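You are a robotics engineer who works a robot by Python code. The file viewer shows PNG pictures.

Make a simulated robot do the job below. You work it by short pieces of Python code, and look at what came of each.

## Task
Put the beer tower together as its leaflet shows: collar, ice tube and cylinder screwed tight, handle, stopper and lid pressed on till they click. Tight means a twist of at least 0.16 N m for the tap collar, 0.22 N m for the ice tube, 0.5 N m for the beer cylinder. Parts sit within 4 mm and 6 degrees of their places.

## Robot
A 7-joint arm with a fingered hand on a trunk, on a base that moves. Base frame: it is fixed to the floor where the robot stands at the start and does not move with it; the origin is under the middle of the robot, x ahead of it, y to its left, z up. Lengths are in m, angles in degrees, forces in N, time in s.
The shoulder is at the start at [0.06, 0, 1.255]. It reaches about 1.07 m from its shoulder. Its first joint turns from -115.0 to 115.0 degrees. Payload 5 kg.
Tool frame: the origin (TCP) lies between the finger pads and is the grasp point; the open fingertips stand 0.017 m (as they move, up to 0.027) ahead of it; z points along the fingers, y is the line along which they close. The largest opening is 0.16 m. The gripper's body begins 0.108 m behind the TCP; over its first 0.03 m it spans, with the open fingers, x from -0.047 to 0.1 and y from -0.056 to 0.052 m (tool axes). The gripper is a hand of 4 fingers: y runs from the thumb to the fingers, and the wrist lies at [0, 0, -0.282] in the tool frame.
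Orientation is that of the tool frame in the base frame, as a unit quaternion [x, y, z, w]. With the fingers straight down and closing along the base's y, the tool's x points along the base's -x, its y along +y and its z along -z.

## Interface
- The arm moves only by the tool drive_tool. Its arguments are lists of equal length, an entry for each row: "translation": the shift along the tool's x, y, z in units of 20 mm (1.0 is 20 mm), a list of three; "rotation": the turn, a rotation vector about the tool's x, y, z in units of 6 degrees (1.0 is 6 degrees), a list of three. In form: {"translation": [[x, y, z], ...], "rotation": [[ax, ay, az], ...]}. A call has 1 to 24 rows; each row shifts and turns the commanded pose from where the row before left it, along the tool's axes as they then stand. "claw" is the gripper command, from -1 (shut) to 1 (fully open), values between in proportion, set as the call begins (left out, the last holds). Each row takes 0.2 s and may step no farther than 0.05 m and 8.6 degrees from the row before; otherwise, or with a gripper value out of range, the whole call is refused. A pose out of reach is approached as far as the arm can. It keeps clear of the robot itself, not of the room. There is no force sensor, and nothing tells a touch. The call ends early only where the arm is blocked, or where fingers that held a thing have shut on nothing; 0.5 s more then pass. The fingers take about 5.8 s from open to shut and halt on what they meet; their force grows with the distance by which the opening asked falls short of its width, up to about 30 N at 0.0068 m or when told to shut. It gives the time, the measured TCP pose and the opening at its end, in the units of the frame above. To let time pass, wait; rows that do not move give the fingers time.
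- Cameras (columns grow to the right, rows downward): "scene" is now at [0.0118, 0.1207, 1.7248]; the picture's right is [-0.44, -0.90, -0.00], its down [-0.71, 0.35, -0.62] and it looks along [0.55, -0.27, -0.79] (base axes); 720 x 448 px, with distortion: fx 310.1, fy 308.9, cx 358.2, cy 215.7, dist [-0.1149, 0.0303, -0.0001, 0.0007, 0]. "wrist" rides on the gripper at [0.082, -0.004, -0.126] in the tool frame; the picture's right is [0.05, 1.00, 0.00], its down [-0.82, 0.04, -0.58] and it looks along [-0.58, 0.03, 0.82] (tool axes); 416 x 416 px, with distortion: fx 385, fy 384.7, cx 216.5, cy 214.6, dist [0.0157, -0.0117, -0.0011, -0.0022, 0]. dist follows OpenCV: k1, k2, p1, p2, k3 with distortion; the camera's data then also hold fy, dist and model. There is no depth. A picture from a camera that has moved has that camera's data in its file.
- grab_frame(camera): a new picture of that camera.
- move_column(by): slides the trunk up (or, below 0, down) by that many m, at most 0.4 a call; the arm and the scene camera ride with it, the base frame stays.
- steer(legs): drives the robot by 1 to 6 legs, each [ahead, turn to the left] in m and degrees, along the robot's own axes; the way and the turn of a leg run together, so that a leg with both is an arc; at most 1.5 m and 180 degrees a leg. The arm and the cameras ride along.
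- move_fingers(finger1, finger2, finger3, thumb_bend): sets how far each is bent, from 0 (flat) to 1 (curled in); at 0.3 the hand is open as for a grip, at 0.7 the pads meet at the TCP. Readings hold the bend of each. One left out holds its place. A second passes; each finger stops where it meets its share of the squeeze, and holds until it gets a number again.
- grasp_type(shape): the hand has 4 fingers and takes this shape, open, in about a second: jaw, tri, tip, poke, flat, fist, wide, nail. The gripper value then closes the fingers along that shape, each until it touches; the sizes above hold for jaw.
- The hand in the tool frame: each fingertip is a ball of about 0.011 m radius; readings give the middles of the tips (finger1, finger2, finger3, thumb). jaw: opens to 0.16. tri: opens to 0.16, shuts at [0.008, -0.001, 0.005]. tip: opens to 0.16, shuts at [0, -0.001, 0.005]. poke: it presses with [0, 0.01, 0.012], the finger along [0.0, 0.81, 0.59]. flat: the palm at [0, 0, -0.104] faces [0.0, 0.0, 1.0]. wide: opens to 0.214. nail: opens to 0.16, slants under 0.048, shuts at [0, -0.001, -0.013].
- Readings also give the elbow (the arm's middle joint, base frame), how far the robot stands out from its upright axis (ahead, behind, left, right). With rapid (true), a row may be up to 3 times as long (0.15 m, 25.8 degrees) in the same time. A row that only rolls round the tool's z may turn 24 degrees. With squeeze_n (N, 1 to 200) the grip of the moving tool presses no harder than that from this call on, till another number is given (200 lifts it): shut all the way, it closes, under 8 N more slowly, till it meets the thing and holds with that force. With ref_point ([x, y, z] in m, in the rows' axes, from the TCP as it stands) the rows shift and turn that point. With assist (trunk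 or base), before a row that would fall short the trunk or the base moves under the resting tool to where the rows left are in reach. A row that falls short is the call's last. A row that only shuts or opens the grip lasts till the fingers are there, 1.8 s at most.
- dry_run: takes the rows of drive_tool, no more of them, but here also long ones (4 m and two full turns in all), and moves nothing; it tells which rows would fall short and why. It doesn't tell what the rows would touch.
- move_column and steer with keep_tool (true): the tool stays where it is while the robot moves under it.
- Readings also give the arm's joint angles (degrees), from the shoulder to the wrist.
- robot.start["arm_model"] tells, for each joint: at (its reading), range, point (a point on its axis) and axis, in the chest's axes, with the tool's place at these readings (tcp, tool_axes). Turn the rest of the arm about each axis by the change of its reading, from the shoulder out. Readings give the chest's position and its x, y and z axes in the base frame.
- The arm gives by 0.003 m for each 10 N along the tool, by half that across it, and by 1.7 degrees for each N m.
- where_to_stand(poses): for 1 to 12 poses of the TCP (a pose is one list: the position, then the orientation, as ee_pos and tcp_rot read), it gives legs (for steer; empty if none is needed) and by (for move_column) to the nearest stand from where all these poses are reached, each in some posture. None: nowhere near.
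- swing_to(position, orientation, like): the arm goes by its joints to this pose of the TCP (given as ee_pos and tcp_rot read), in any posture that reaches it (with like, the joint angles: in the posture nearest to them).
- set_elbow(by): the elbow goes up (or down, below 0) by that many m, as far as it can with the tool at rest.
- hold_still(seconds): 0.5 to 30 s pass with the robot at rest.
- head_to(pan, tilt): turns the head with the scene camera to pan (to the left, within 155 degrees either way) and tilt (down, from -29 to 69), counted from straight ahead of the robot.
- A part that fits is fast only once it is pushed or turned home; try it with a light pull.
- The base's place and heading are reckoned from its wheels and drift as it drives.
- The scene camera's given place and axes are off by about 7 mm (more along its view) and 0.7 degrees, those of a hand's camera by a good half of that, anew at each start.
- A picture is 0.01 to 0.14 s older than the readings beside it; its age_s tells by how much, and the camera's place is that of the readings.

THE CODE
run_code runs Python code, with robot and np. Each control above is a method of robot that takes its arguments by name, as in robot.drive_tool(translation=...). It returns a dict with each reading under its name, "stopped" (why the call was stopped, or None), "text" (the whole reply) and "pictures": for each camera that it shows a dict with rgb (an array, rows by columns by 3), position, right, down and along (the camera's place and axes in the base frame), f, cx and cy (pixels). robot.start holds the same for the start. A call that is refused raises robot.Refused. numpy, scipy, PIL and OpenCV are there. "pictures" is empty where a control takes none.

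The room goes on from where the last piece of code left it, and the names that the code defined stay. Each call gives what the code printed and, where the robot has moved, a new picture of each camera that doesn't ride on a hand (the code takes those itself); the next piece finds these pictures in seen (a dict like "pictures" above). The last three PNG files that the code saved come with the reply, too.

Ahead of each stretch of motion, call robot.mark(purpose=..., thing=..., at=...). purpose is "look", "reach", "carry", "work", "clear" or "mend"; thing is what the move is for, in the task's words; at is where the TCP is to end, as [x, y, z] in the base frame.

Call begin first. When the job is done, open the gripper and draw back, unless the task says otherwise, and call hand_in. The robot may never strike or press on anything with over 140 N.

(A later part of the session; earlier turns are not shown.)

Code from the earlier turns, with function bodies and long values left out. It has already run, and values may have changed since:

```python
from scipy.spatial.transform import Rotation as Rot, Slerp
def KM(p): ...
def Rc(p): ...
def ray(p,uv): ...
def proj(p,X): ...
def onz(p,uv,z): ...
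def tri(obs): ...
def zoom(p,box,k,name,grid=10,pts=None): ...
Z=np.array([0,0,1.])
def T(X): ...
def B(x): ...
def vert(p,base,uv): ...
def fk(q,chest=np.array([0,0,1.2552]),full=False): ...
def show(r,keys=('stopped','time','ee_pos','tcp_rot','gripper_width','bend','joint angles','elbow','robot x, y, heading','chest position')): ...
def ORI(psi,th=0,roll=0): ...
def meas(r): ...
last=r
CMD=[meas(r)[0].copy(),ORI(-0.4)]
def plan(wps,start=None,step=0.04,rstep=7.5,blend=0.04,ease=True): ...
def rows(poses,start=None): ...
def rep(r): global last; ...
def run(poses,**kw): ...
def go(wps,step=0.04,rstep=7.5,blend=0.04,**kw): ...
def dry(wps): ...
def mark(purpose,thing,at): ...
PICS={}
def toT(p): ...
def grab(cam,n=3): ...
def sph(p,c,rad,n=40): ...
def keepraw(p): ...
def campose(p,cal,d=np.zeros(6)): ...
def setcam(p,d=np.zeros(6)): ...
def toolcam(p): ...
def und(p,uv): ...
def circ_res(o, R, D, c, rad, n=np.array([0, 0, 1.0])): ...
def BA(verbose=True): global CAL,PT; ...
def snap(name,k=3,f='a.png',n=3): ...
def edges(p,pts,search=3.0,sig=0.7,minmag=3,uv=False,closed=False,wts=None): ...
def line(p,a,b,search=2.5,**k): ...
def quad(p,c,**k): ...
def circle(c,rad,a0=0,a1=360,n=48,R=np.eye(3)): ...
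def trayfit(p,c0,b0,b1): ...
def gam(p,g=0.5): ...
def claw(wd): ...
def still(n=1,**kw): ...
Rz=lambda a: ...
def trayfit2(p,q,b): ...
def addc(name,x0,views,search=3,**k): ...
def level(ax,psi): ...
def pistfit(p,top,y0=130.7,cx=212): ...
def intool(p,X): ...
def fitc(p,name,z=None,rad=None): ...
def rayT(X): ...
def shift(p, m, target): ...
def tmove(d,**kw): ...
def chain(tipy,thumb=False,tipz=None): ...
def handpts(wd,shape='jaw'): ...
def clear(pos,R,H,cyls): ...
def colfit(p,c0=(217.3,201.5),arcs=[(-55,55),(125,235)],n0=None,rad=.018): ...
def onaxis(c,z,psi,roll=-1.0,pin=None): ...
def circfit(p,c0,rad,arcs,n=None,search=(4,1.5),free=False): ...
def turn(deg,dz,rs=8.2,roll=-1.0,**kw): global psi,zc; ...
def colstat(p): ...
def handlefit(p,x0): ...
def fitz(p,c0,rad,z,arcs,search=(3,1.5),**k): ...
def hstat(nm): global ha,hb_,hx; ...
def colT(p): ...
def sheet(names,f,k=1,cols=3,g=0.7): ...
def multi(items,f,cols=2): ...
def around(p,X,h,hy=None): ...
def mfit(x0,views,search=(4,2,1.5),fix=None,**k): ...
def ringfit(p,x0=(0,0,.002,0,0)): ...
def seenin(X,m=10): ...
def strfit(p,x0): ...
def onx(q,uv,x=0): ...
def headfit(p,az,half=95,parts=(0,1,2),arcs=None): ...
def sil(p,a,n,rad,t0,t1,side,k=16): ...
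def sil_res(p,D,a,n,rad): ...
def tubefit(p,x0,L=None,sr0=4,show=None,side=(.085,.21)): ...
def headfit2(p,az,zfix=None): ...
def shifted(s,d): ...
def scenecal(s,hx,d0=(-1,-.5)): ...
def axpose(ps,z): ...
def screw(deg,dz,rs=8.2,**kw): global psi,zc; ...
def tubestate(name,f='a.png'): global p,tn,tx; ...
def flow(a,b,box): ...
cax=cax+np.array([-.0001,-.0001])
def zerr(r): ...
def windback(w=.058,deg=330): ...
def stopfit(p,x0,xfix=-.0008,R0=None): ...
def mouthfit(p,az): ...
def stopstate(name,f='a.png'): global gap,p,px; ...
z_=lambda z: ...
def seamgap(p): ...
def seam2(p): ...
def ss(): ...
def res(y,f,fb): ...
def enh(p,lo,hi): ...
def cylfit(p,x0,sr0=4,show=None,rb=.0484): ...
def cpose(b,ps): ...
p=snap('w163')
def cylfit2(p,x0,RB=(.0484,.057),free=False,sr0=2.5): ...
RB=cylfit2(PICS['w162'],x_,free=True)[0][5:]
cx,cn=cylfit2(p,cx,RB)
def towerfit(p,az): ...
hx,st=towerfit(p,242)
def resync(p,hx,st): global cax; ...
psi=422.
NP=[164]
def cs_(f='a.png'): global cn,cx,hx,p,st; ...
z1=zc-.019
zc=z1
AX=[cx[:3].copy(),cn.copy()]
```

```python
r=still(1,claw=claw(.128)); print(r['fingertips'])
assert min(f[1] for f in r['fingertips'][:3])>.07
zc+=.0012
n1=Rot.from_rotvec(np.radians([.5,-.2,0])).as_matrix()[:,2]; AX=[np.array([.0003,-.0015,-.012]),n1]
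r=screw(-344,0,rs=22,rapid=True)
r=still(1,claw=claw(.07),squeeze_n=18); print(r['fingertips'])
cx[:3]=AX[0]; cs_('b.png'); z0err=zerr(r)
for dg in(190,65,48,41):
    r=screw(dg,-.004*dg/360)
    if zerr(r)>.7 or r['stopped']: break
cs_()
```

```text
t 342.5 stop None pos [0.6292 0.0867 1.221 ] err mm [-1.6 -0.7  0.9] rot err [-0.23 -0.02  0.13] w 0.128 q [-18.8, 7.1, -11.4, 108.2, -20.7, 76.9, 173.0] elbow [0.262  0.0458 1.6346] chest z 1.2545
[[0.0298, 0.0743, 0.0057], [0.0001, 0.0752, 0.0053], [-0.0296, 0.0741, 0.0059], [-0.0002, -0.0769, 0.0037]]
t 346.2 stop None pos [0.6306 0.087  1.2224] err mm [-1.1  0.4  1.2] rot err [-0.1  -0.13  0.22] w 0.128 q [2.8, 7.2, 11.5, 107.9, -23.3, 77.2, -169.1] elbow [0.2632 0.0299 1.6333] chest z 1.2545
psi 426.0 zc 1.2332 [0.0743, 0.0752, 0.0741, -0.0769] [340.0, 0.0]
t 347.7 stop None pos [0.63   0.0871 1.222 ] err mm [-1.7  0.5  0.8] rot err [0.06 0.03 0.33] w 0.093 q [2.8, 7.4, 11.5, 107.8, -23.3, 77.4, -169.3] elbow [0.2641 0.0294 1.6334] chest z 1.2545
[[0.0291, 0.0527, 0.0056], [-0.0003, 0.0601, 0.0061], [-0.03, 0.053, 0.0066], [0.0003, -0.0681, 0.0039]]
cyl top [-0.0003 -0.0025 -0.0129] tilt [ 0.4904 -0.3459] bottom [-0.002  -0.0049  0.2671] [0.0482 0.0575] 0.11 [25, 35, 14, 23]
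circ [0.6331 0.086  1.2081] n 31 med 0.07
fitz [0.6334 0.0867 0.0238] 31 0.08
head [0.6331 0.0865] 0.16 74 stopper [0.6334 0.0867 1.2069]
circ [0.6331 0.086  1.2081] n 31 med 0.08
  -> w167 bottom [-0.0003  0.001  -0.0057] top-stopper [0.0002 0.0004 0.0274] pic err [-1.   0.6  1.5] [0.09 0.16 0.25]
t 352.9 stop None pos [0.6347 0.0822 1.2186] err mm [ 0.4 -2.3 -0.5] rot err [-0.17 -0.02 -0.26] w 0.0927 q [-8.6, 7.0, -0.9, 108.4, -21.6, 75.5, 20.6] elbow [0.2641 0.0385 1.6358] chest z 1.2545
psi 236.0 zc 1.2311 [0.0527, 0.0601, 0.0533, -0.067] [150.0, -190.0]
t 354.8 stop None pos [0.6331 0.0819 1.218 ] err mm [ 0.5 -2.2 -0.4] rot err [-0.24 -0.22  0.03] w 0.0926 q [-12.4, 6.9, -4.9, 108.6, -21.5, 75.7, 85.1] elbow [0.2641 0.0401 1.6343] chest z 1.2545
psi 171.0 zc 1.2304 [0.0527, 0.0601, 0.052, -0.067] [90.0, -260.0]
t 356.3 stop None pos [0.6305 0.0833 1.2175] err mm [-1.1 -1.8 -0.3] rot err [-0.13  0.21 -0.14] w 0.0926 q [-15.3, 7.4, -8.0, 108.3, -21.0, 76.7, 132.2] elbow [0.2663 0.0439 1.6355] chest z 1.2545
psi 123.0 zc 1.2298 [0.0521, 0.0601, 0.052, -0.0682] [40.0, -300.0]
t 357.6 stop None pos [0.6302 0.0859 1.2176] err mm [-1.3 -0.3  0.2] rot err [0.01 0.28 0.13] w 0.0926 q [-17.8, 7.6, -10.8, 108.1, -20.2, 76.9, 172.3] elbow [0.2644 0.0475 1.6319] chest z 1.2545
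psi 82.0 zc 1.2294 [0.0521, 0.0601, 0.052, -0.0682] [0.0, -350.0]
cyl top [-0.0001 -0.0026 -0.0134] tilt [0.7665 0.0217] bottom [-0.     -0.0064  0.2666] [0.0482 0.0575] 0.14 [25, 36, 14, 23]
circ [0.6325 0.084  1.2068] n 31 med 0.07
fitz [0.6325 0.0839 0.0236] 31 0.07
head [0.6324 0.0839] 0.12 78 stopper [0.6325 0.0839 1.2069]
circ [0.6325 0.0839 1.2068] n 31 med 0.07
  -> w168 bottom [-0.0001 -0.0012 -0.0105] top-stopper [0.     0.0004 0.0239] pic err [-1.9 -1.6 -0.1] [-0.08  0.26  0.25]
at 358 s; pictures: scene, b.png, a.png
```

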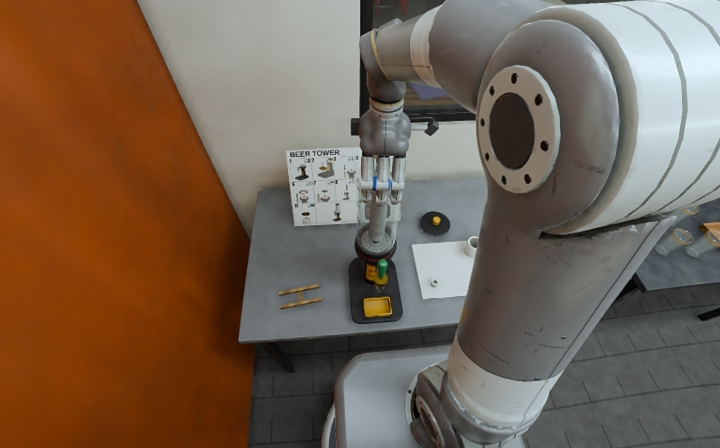

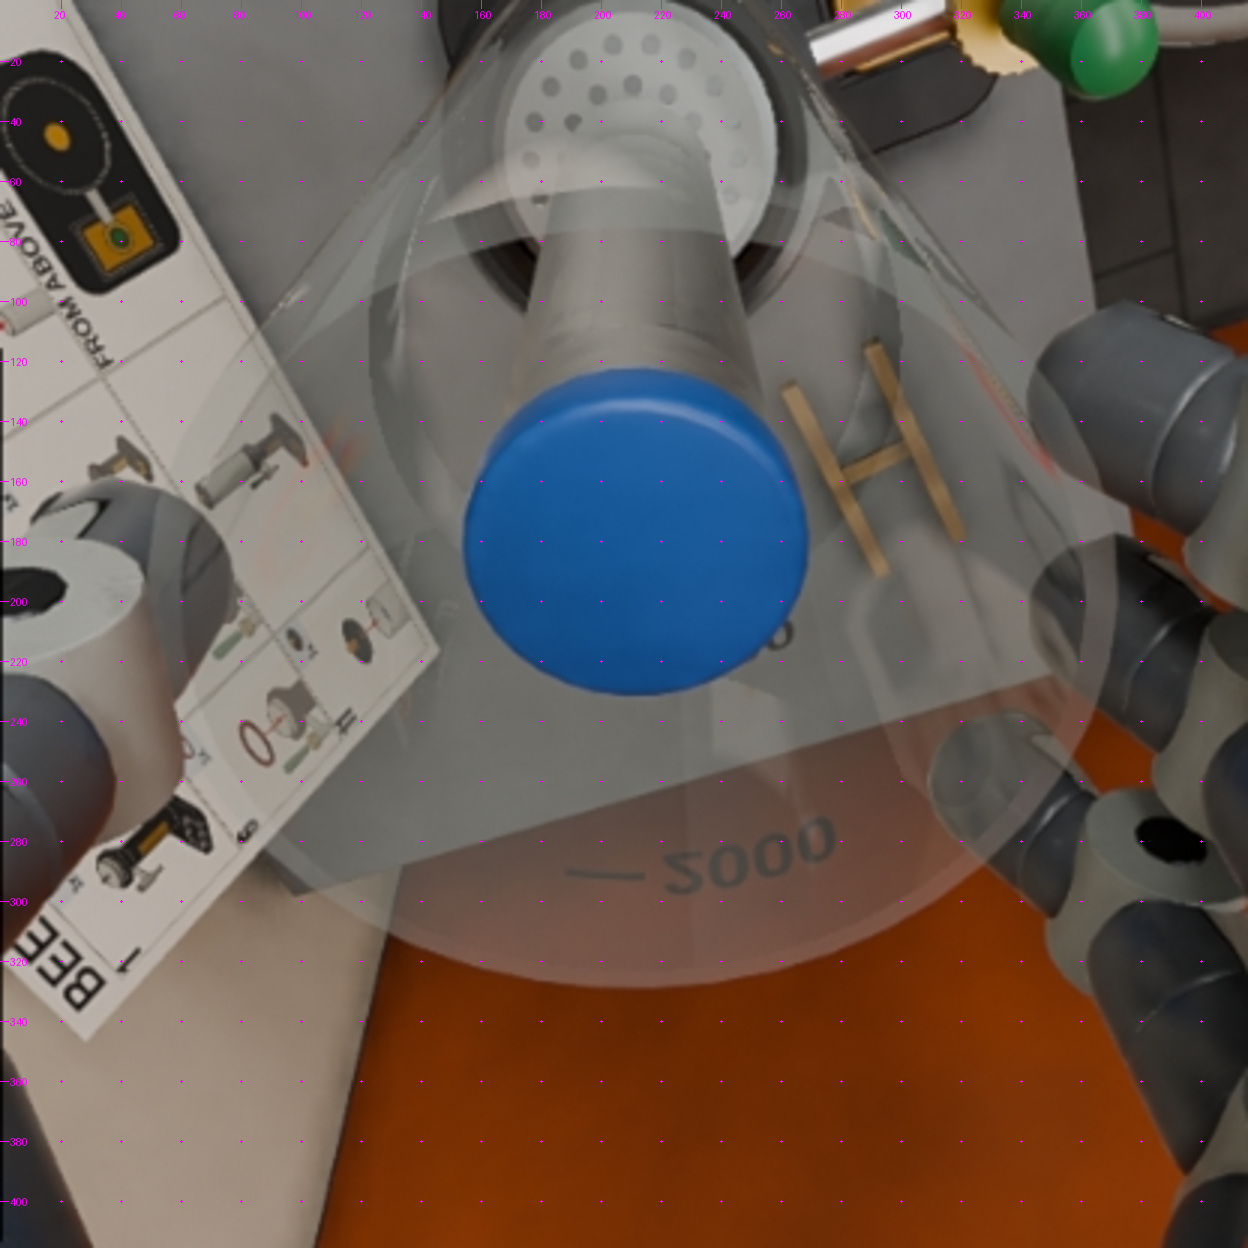

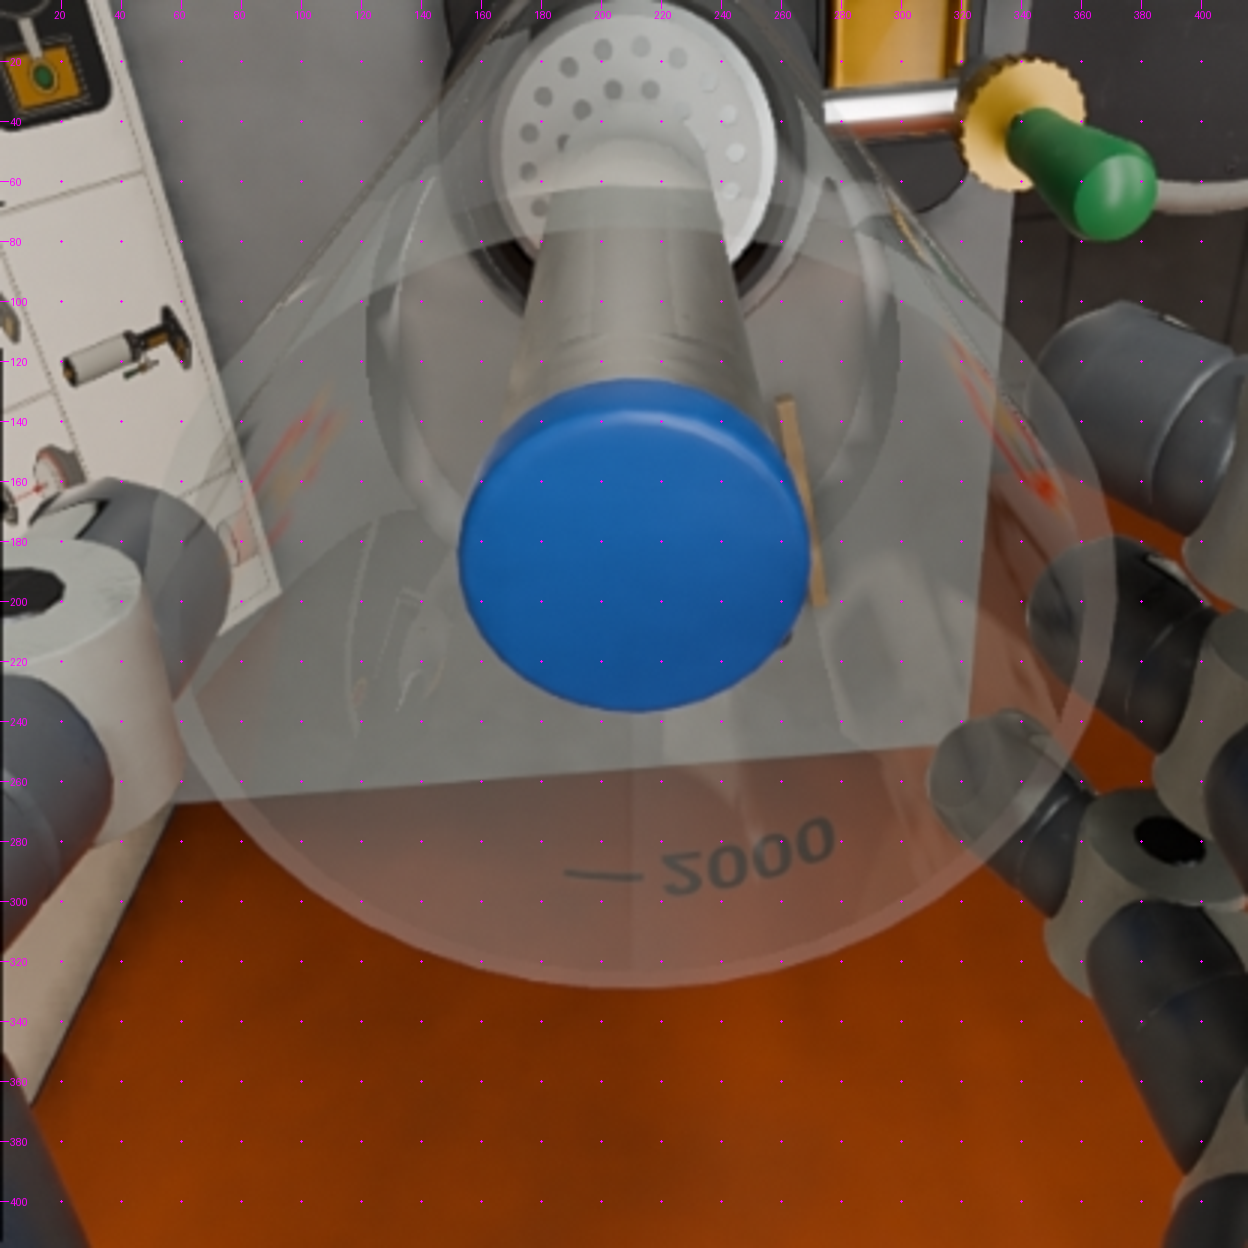

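```python
print(seenin([.849,-.18,.75]))
```

```text
['w2', 'w34', 'w37', 'w38', 'w39', 'w53', 'w54', 'w60', 'w61', 'w68', 'w109', 'w110', 'w111', 'w112', 'w113', 'w114', 'w115', 'w120', 'w128', 'w129', 'w130', 'w131', 'w162', 'w165']
at 358 s; pictures: none, as the robot has not moved
```

```python
L0=np.array([.84,-.18,.745])
vs=['w109','w110','w111','w113','w120','w128','w130','w162','w165']
multi([(PICS[v],around(PICS[v],L0,70),3,[]) for v in vs],'a.png',3)
for v in vs: print(v,PICS[v]['position'])
```

```text
Traceback (most recent call last):
  File "code197", line 3, in <module>
    multi([(PICS[v],around(PICS[v],L0,70),3,[]) for v in vs],'a.png',3)
    ~~~~~^^^^^^^^^^^^^^^^^^^^^^^^^^^^^^^^^^^^^^^^^^^^^^^^^^^^^^^^^^^^^^
  File "code122", line 4, in multi
    zoom(p,box,k,'_t.png',20,pts); ims.append(Image.open('_t.png').copy())
    ~~~~^^^^^^^^^^^^^^^^^^^^^^^^^
  File "code2", line 32, in zoom
    for u,v in proj(p,pts):
               ~~~~^^^^^^^
  File "code2", line 11, in proj
    X=np.atleast_2d(np.array(X,float)); Xc=(X-p['position'])@Rc(p)
                                            ~^~~~~~~~~~~~~~
ValueError: operands could not be broadcast together with shapes (1,0) (3,)
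at 358 s; pictures: none, as the robot has not moved
```

```python
multi([(PICS[v],around(PICS[v],L0,70),3,None) for v in vs],'a.png',3)
for v in vs: print(v,PICS[v]['position'])
```

```text
w109 [0.5792 0.1605 1.1084]
w110 [0.5798 0.1616 1.0956]
w111 [0.5801 0.1614 1.0757]
w113 [ 0.628  -0.3321  1.1212]
w120 [0.6314 0.1691 1.2829]
w128 [0.5975 0.1594 1.277 ]
w130 [0.6217 0.1676 1.278 ]
w162 [0.5596 0.0533 1.6175]
w165 [0.588  0.1484 1.3475]
at 358 s; pictures: a.png
```

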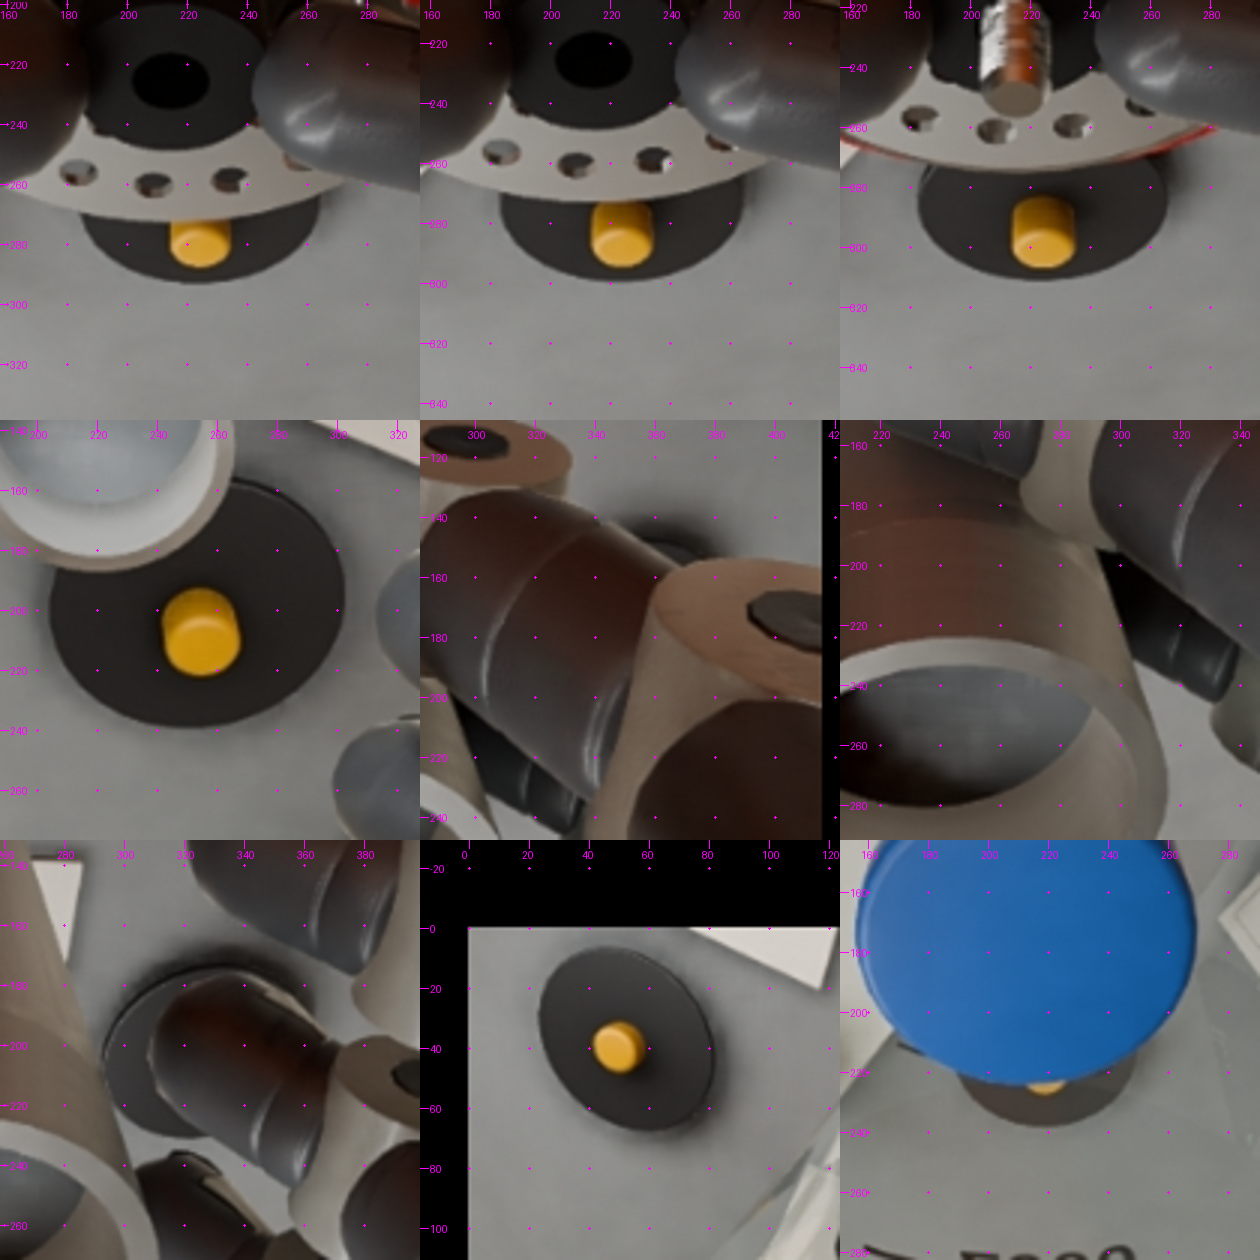

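```python
obs=[(PICS['w109'],(224,280.5)),(PICS['w110'],(223,287.5)),(PICS['w111'],(223,299.5)),(PICS['w113'],(254,212)),(PICS['w162'],(48,39.5))]
try:
    k=tri(obs); print(k)
except Exception as e: print(e)
```

```text
(array([ 0.8376, -0.1877,  0.7607]), [0.0008, 0.0008, 0.0005, 0.0008, 0.0006])
at 358 s; pictures: none, as the robot has not moved
```

```python
KN=k[0]
ld=mfit([*KN[:2],.738,.059],{'w109':[(240,360)],'w110':[(230,370)],'w111':[(200,400)],'w113':[(-60,170)],'w162':[(0,360)]})
multi([(PICS[v],around(PICS[v],ld[:3],60),4,np.vstack([circle(ld,ld[3],n=24),circle(KN,.0145,n=12)])) for v in ['w111','w113','w162']],'a.png',2)
print([n for n in PICS if n[0]!='w'])
print(seenin(KN))
multi([(PICS[v],around(PICS[v],[.8494,-.1804,.74],70),3,None) for v in ['w2', 'w34', 'w37', 'w38', 'w39', 'w53', 'w54', 'w60', 'w68']],'b.png',3)
```

```text
mfit [ 0.8379 -0.1861  0.7383  0.0587] {'w109': (24, 0.68), 'w110': (28, 0.14), 'w111': (40, 0.36), 'w113': (46, 0.44), 'w162': (72, 0.4)}
['W1', 'tmp9', 'gw2', 'gw25', 'gw40', 'gw47', 'gw26', 'gw32']
['w2', 'w34', 'w37', 'w38', 'w39', 'w53', 'w54', 'w60', 'w61', 'w68', 'w109', 'w110', 'w111', 'w112', 'w113', 'w114', 'w115', 'w120', 'w128', 'w129', 'w130', 'w131', 'w162', 'w165']
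at 358 s; pictures: a.png, b.png
```

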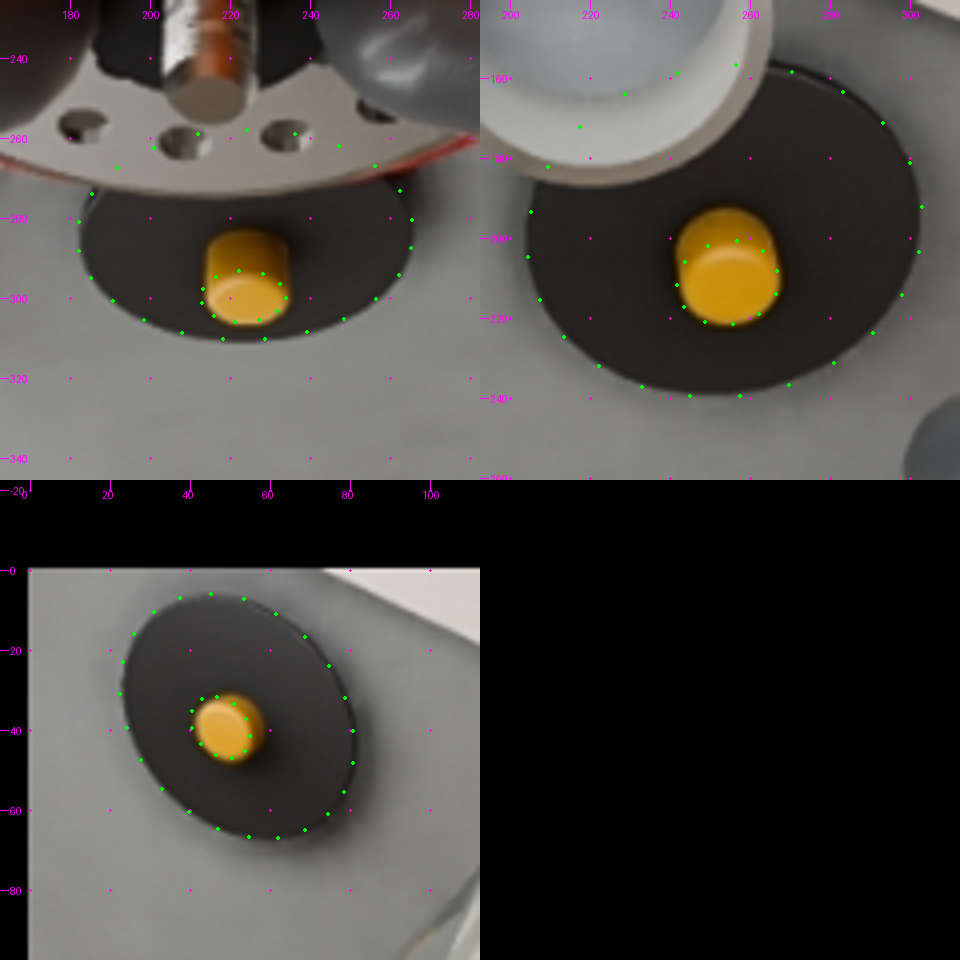

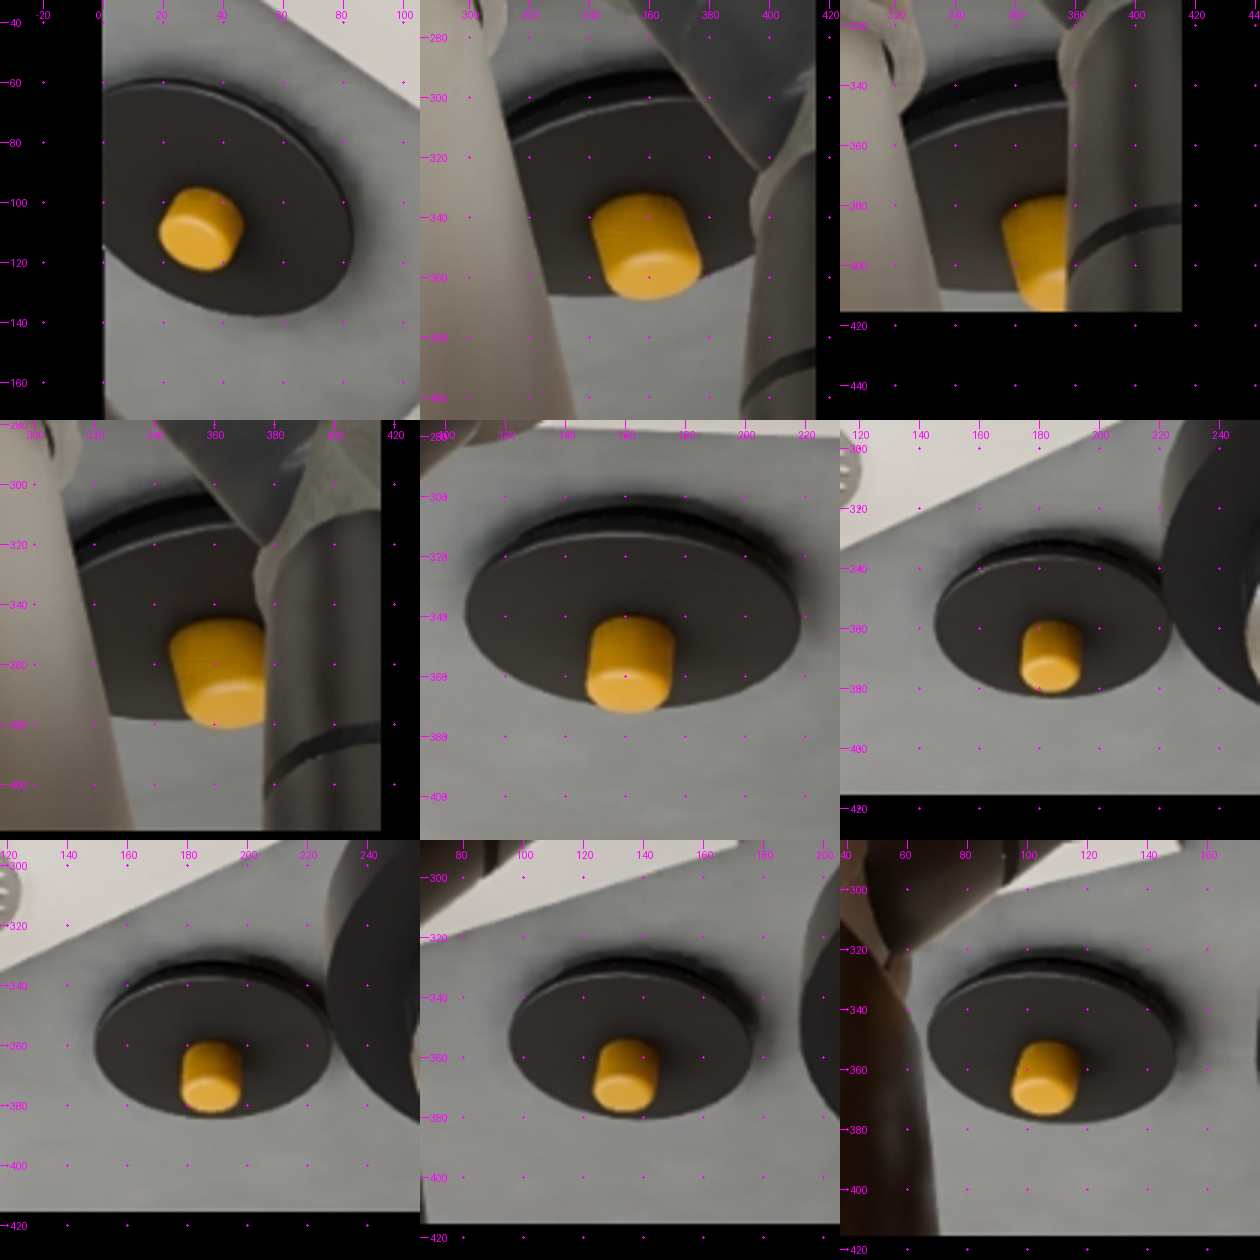

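```python
LD=np.array([.8378,-.1868])
for ps in (200,240,270):
    print('psi',ps)
    dry([axpose(160,zc),axpose(ps,zc),axpose(ps,zc+.04),([.76,-.09,1.25],ORI(ps)),([*LD,.9],ORI(ps)),([*LD,.758],ORI(ps))])
s=grab('scene'); zoom(s,(200,100,560,400),3,'a.png',40,np.vstack([circle([*LD,.74],.135,n=24)]))
```

```text
psi 200
every row is in reach
fingertips at the last pose, as now bent (base frame): [[0.706, -0.578, 0.752], [0.675, -0.583, 0.752], [0.646, -0.573, 0.752], [0.686, -0.456, 0.754]]
psi 240
every row is in reach
fingertips at the last pose, as now bent (base frame): [[0.735, -0.549, 0.752], [0.715, -0.573, 0.752], [0.686, -0.583, 0.752], [0.641, -0.468, 0.754]]
psi 270
every row is in reach
fingertips at the last pose, as now bent (base frame): [[0.74, -0.518, 0.752], [0.735, -0.549, 0.752], [0.715, -0.573, 0.752], [0.618, -0.495, 0.754]]
at 358 s; pictures: scene, a.png
```

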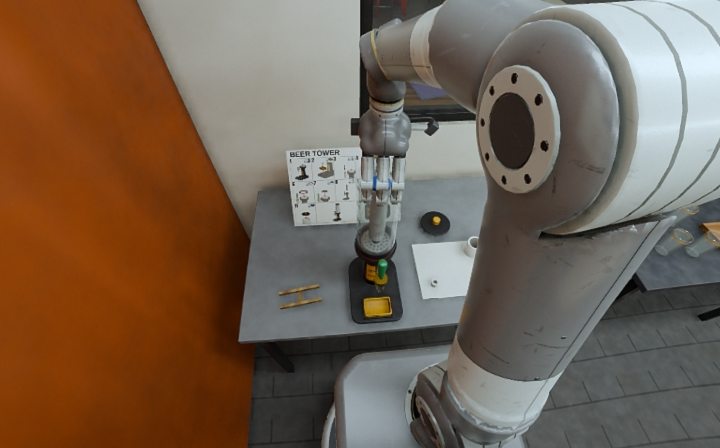

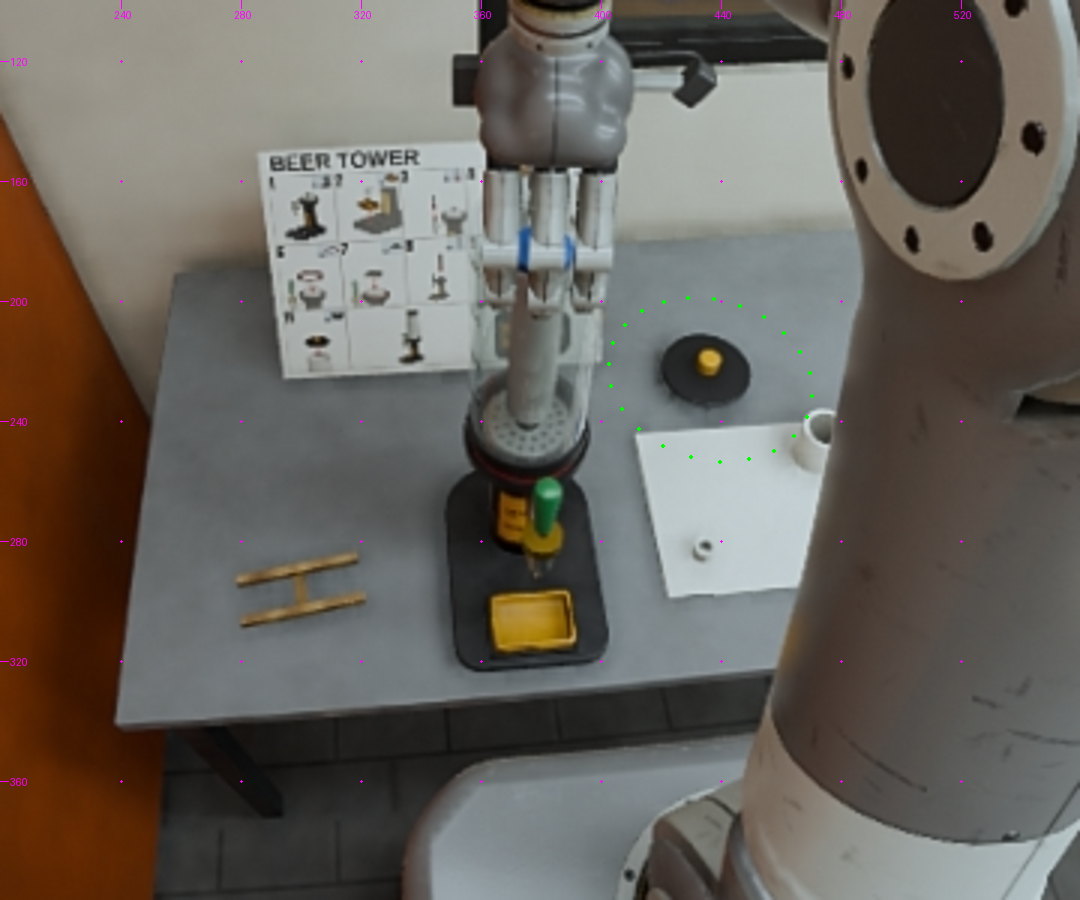

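```python
S_before=s
mark('work','beer cylinder',axpose(250,zc)[0])
still(1,claw=claw(.128))
screw(-200,0,rs=22,rapid=True)
r=still(1,claw=claw(.07),squeeze_n=18)
print(zerr(r),[f[1] for f in r['fingertips']])
cs_('a.png')
r=screw(30,-.004*30/360); print('zerr',zerr(r))
cs_('b.png')
```

```text
t 359.1 stop None pos [0.6304 0.0859 1.2176] err mm [-1.2 -0.3  0.2] rot err [0.01 0.28 0.23] w 0.1268 q [-17.8, 7.6, -10.8, 108.1, -20.2, 77.0, 172.1] elbow [0.2644 0.0475 1.6319] chest z 1.2545
t 361.6 stop None pos [0.6341 0.0857 1.2179] err mm [-0.6 -0.1  0.5] rot err [ 0.16 -0.17  0.41] w 0.1269 q [-5.0, 6.9, 2.7, 108.7, -20.9, 75.0, -26.1] elbow [0.2644 0.0334 1.6346] chest z 1.2545
psi 282.0 zc 1.2294 [0.0747, 0.0736, 0.0736, -0.0773] [200.0, -150.0]
t 363.0 stop None pos [0.6342 0.0853 1.2179] err mm [-0.5 -0.5  0.5] rot err [ 0.06 -0.12 -0.07] w 0.0952 q [-5.0, 7.0, 2.7, 108.6, -21.0, 75.0, -25.7] elbow [0.2635 0.0338 1.6354] chest z 1.2545
-0.07417313704701957 [0.054, 0.0616, 0.0535, -0.066]
cyl top [-0.0002 -0.0016 -0.0131] tilt [ 0.4626 -0.1201] bottom [-0.0008 -0.0039  0.2669] [0.0482 0.0575] 0.22 [19, 30, 14, 24]
circ [0.6332 0.0842 1.2077] n 31 med 0.04
fitz [0.6333 0.0837 0.0237] 31 0.04
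head [0.6333 0.0842] 0.18 77 stopper [0.6333 0.0837 1.2069]
circ [0.6332 0.0841 1.2077] n 31 med 0.04
  -> w169 bottom [ 0.0004  0.0014 -0.0092] top-stopper [-0.0005 -0.0001  0.0242] pic err [-0.3 -1.1  1.5] [ 0.23 -0.19  0.06]
t 364.2 stop None pos [0.6344 0.0845 1.217 ] err mm [-0.1 -0.4 -0.1] rot err [-0.07 -0.2   0.18] w 0.0944 q [-7.0, 7.0, 0.8, 108.7, -21.3, 75.0, 4.3] elbow [0.2622 0.037  1.6331] chest z 1.2545
psi 252.0 zc 1.229 [0.054, 0.0616, 0.0535, -0.066] [170.0, -180.0]
zerr 0.1795757696771764
cyl top [-0.0003 -0.001  -0.013 ] tilt [ 0.5735 -0.0434] bottom [-0.0005 -0.0038  0.267 ] [0.0482 0.0575] 0.19 [25, 35, 14, 23]
circ [0.6334 0.0844 1.2063] n 31 med 0.38
fitz [0.6335 0.0848 0.0235] 31 0.42
head [0.6332 0.0834] 0.13 78 stopper [0.6335 0.0848 1.2069]
circ [0.6333 0.0842 1.2063] n 31 med 0.27
  -> w170 bottom [ 0.0007 -0.     -0.0124] top-stopper [-0.0002 -0.0012  0.0225] pic err [-0.2 -2.  -1.2] [-0.09 -0.2   0.3 ]
at 364 s; pictures: scene, a.png, b.png
```

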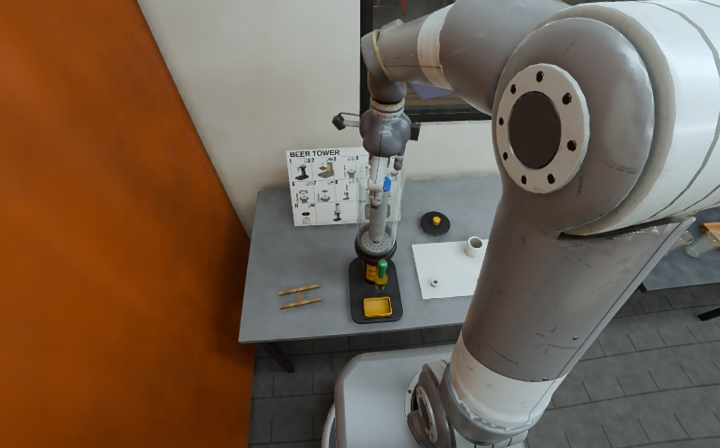

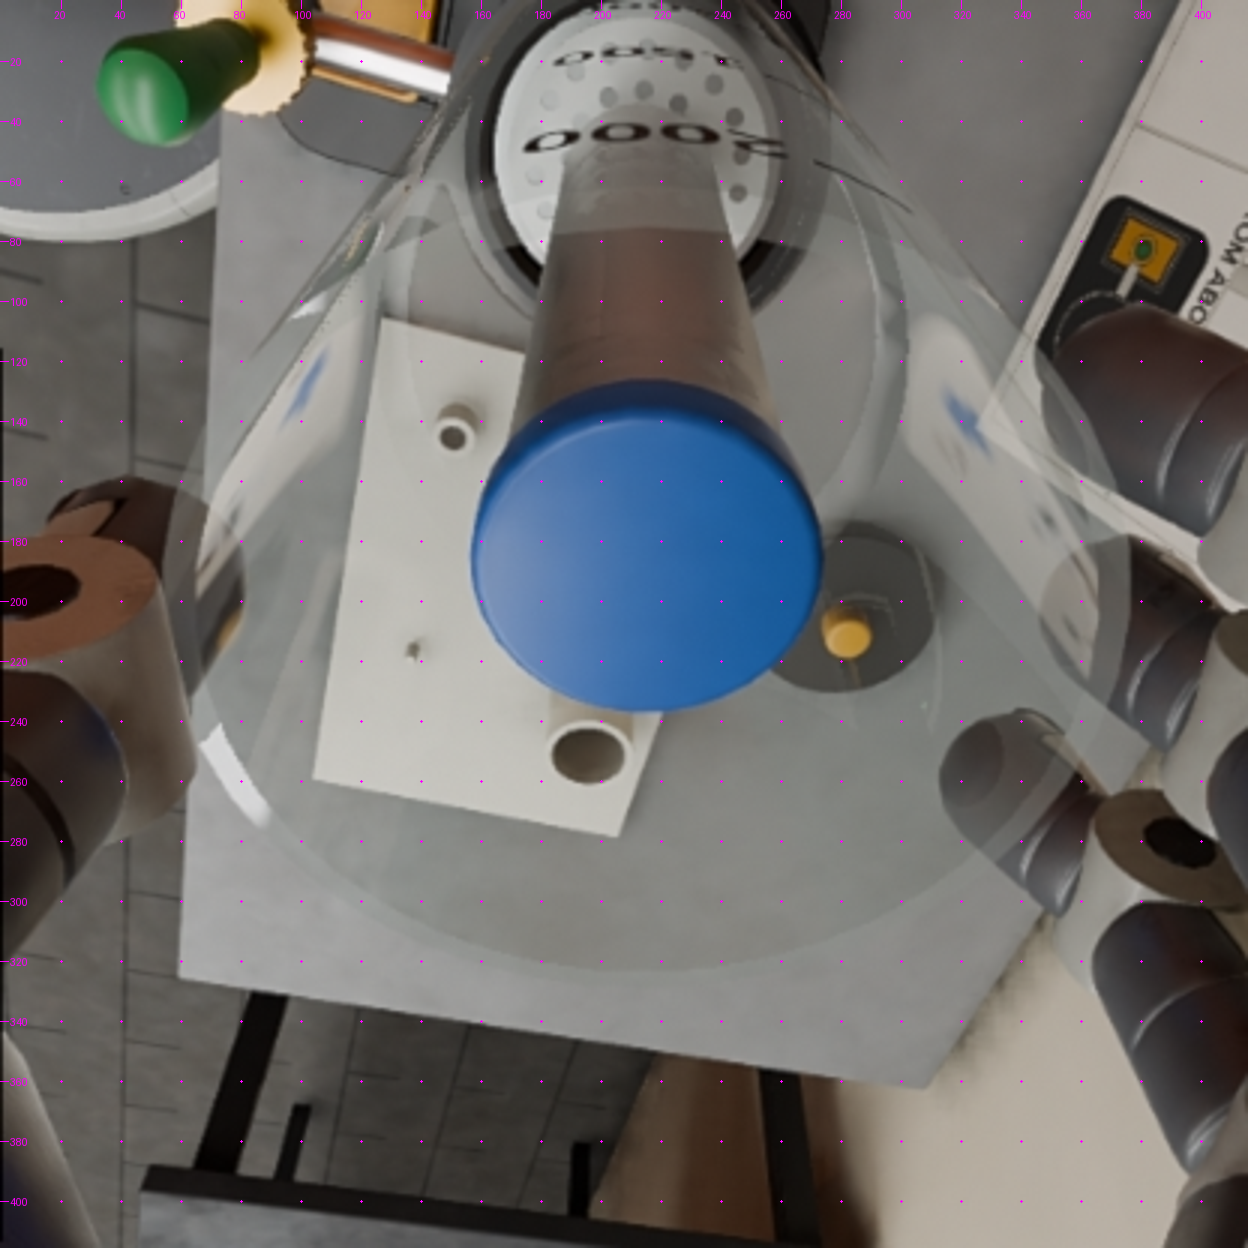

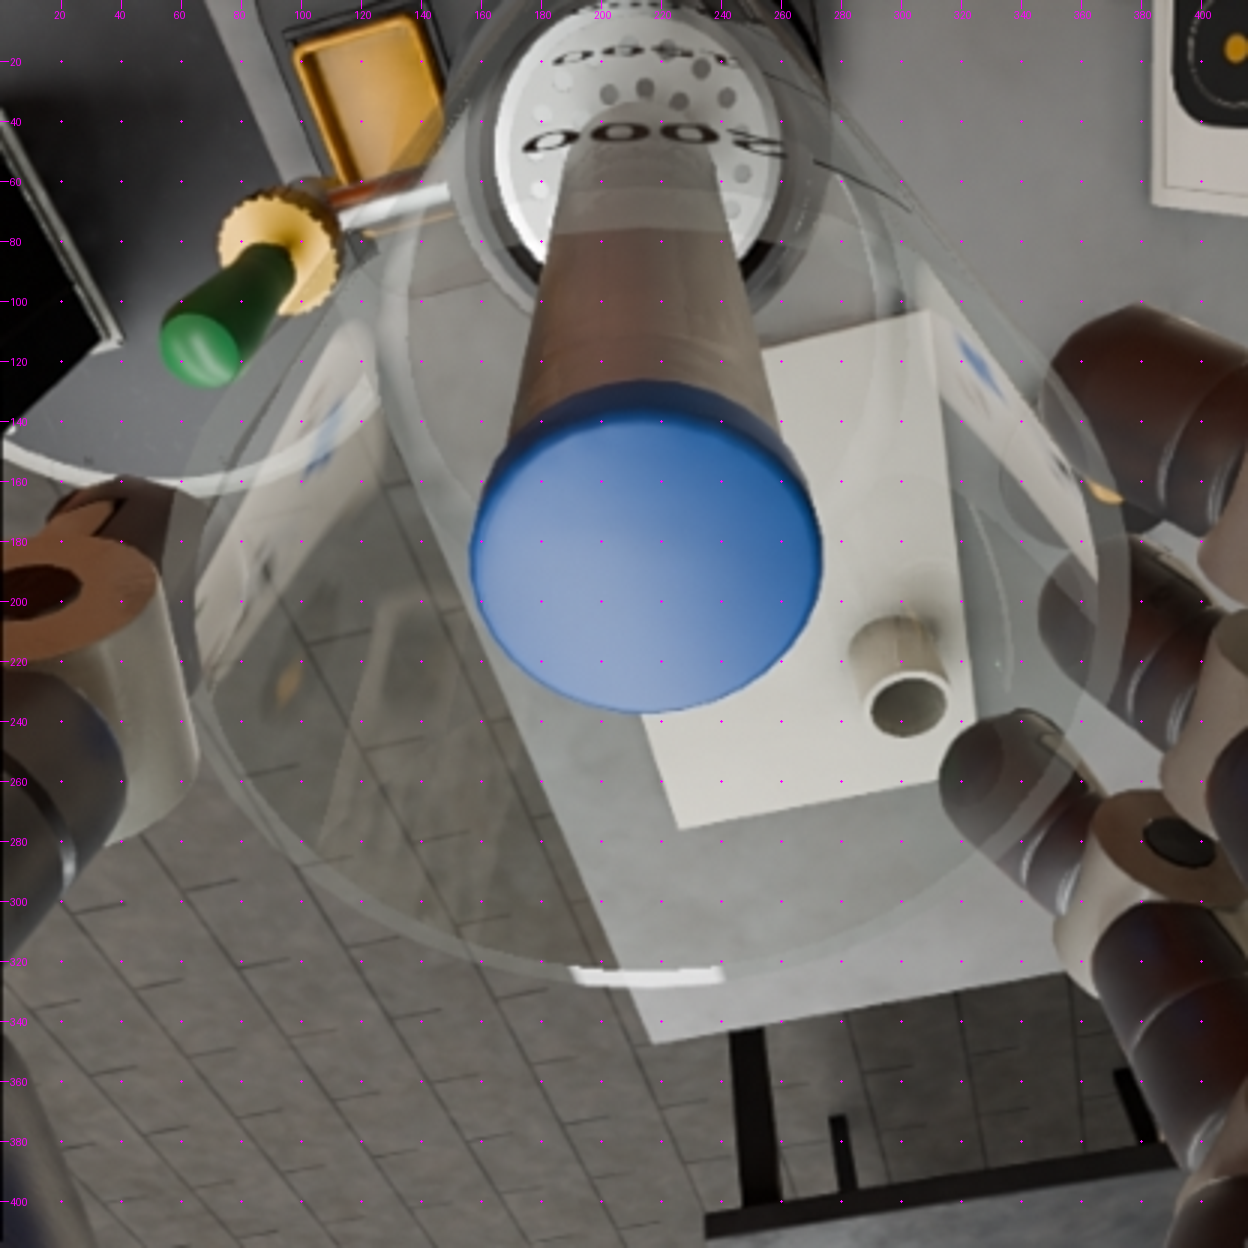

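```python
mark('work','beer cylinder',axpose(200,zc)[0])
for i in range(6):
    r=screw(12,-.004*12/360); e=zerr(r); print('zerr',e)
    if e>.55: break
cs_('a.png')
```

```text
t 364.9 stop None pos [0.6343 0.0843 1.2169] err mm [-0.  -0.4 -0. ] rot err [-0.28 -0.1   0.16] w 0.0944 q [-7.8, 7.0, 0.0, 108.7, -21.4, 75.0, 16.5] elbow [0.2606 0.0357 1.6352] chest z 1.2545
psi 240.0 zc 1.2289 [0.054, 0.0616, 0.0535, -0.066] [160.0, -190.0]
zerr 0.16497579897817144
t 365.6 stop None pos [0.6342 0.084  1.2167] err mm [ 0.1 -0.4 -0.1] rot err [-0.17 -0.18  1.49] w 0.0944 q [-8.4, 7.0, -0.7, 108.7, -21.4, 75.0, 27.1] elbow [0.2617 0.0388 1.6325] chest z 1.2545
psi 228.0 zc 1.2288 [0.054, 0.0616, 0.0535, -0.066] [140.0, -200.0]
zerr 1.4852465416594032
cyl top [-0.0003 -0.001  -0.013 ] tilt [ 0.5701 -0.1315] bottom [-0.0009 -0.0038  0.267 ] [0.0482 0.0575] 0.15 [26, 36, 14, 22]
circ [0.6336 0.0849 1.208 ] n 31 med 0.31
fitz [0.6333 0.0844 0.0238] 31 0.26
head [0.6338 0.0842] 0.16 76 stopper [0.6333 0.0844 1.2069]
circ [0.6338 0.0851 1.2083] n 31 med 0.26
  -> w171 bottom [ 0.0007 -0.0001 -0.0099] top-stopper [-0.0005 -0.0007  0.0229] pic err [ 0.3 -0.6  1.5] [-0.17 -0.26  1.48]
at 366 s; pictures: scene, a.png
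```

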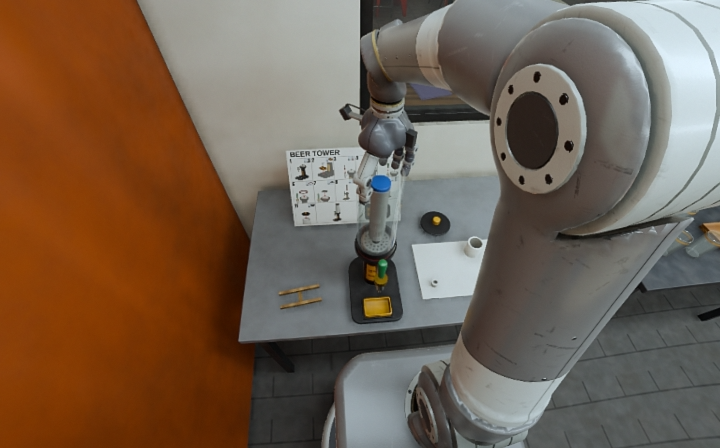

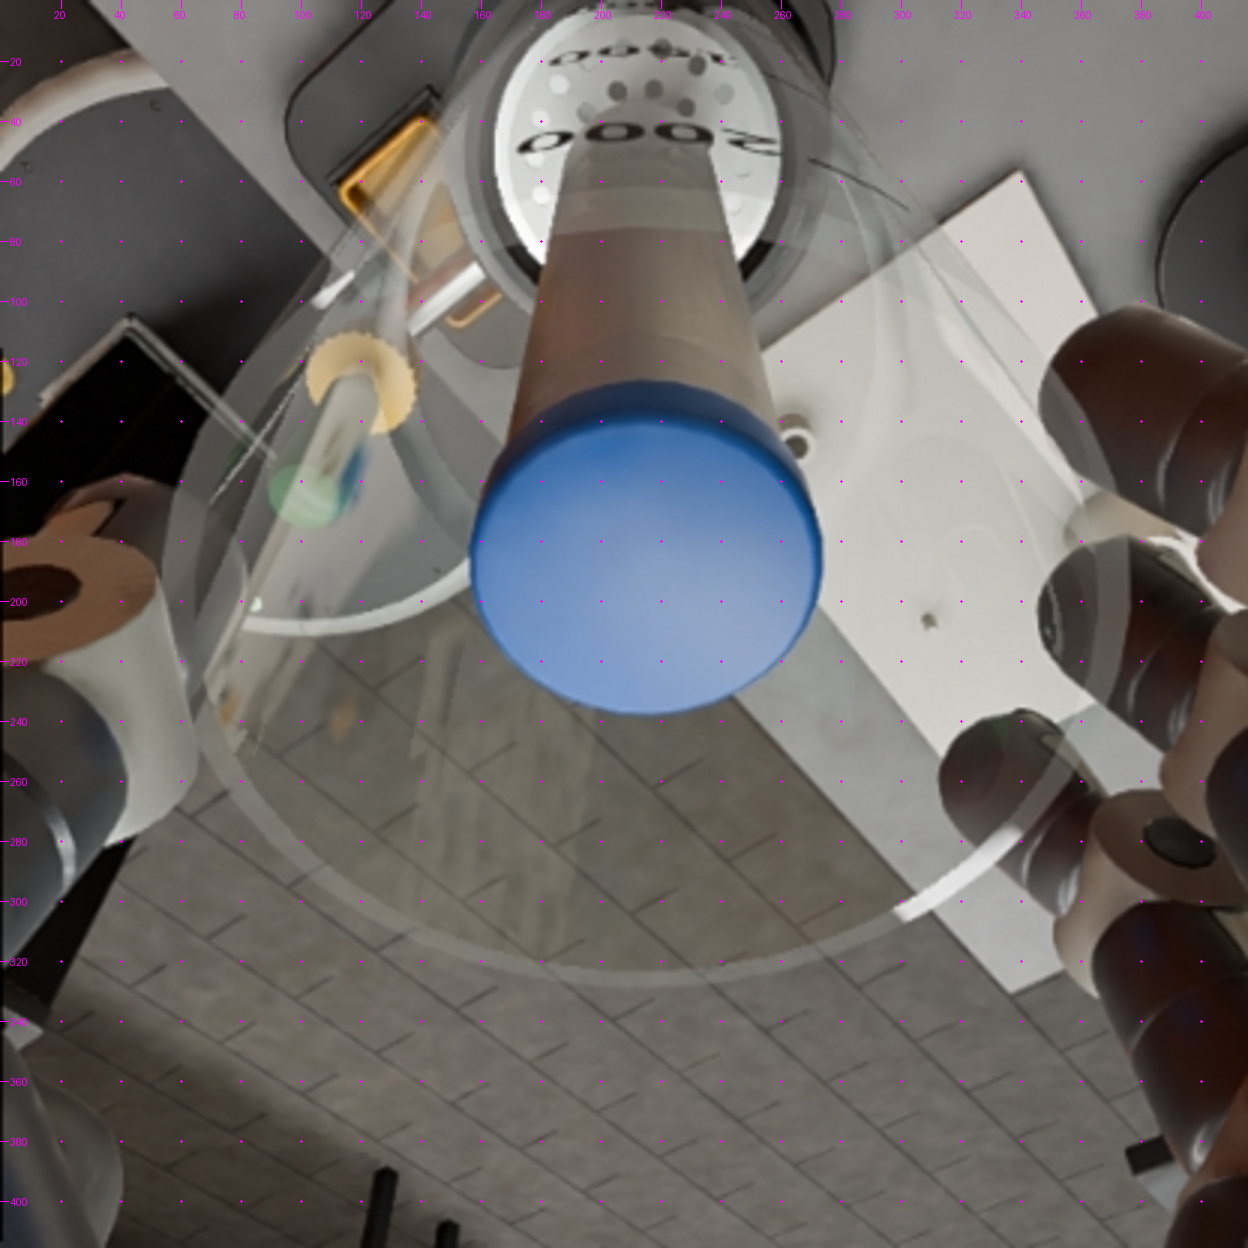

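```python
s=grab('scene',6)
multi([(S_before,(330,220,430,330),7,None),(s,(330,220,430,330),7,None)],'a.png',2)
import cv2
def ecc(a,b,box):
    x0,y0,x1,y1=box
    A=cv2.cvtColor(np.uint8(a['rgb'][y0:y1,x0:x1]),cv2.COLOR_RGB2GRAY).astype(np.float32);B_=cv2.cvtColor(np.uint8(b['rgb'][y0:y1,x0:x1]),cv2.COLOR_RGB2GRAY).astype(np.float32)
    W=np.eye(2,3,dtype=np.float32); c,W=cv2.findTransformECC(A,B_,W,cv2.MOTION_EUCLIDEAN,(3,200,1e-7),None,1)
    ctr=np.array([(x1-x0)/2,(y1-y0)/2]); return c,np.degrees(np.arctan2(W[1,0],W[0,0])),W@np.r_[ctr,1]-ctr
print('base',ecc(S_before,s,(340,285,410,328)))
print('rack',ecc(S_before,s,(270,275,330,318)))
print('mat',ecc(S_before,s,(408,235,460,305)))
print(onz(PICS['w169'],(47,29),1.045),onz(PICS['w170'],(66,116),1.045),onz(PICS['w171'],(102,165),1.045))
print(last['text'])
```

```text
base (0.9967545820950084, np.float32(-0.14162382), array([0.0649, 0.0525]))
rack (0.9880182109388477, np.float32(-0.09426448), array([ 0.069 , -0.0035]))
mat (0.9964243541702342, np.float32(-0.014312819), array([0.0691, 0.0375]))
[0.5135 0.0869 1.045 ] [0.5151 0.085  1.045 ] [0.5148 0.085  1.045 ]
time: 365.6
ee_pos: [0.6103, -0.1919, 1.2167]
tcp_rot: [0.977, 0.212, 0.003, 0.006]
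gripper_width: 0.0944
shape: jaw
bend: [0.48, 0.45, 0.48, 0.45]
fingertips: [[0.0293, 0.054, 0.0059], [0.0003, 0.0616, 0.0059], [-0.0301, 0.0535, 0.0061], [0.0001, -0.066, 0.0041]]
joint angles: [-8.4, 7.0, -0.7, 108.7, -21.4, 75.0, 27.1]
elbow: [0.2536, -0.0754, 1.6325]
joints allow a turn about the tool's z of: [140.0, -200.0]
trunk travel left (down, up): [-0.864, 0.126]
robot x, y, heading: [0.1175, -0.0231, -25.6]
stands out: [0.612, 0.302, 0.345, 0.345]
chest position: [0.1178, -0.0254, 1.2545]
chest axes: [[0.9036, -0.4284, -0.0003], [0.4284, 0.9036, -0.0001], [0.0003, -0.0001, 1.0]]
head pan, tilt: [-4.0, 52.0]
at 366 s; pictures: a.png
```

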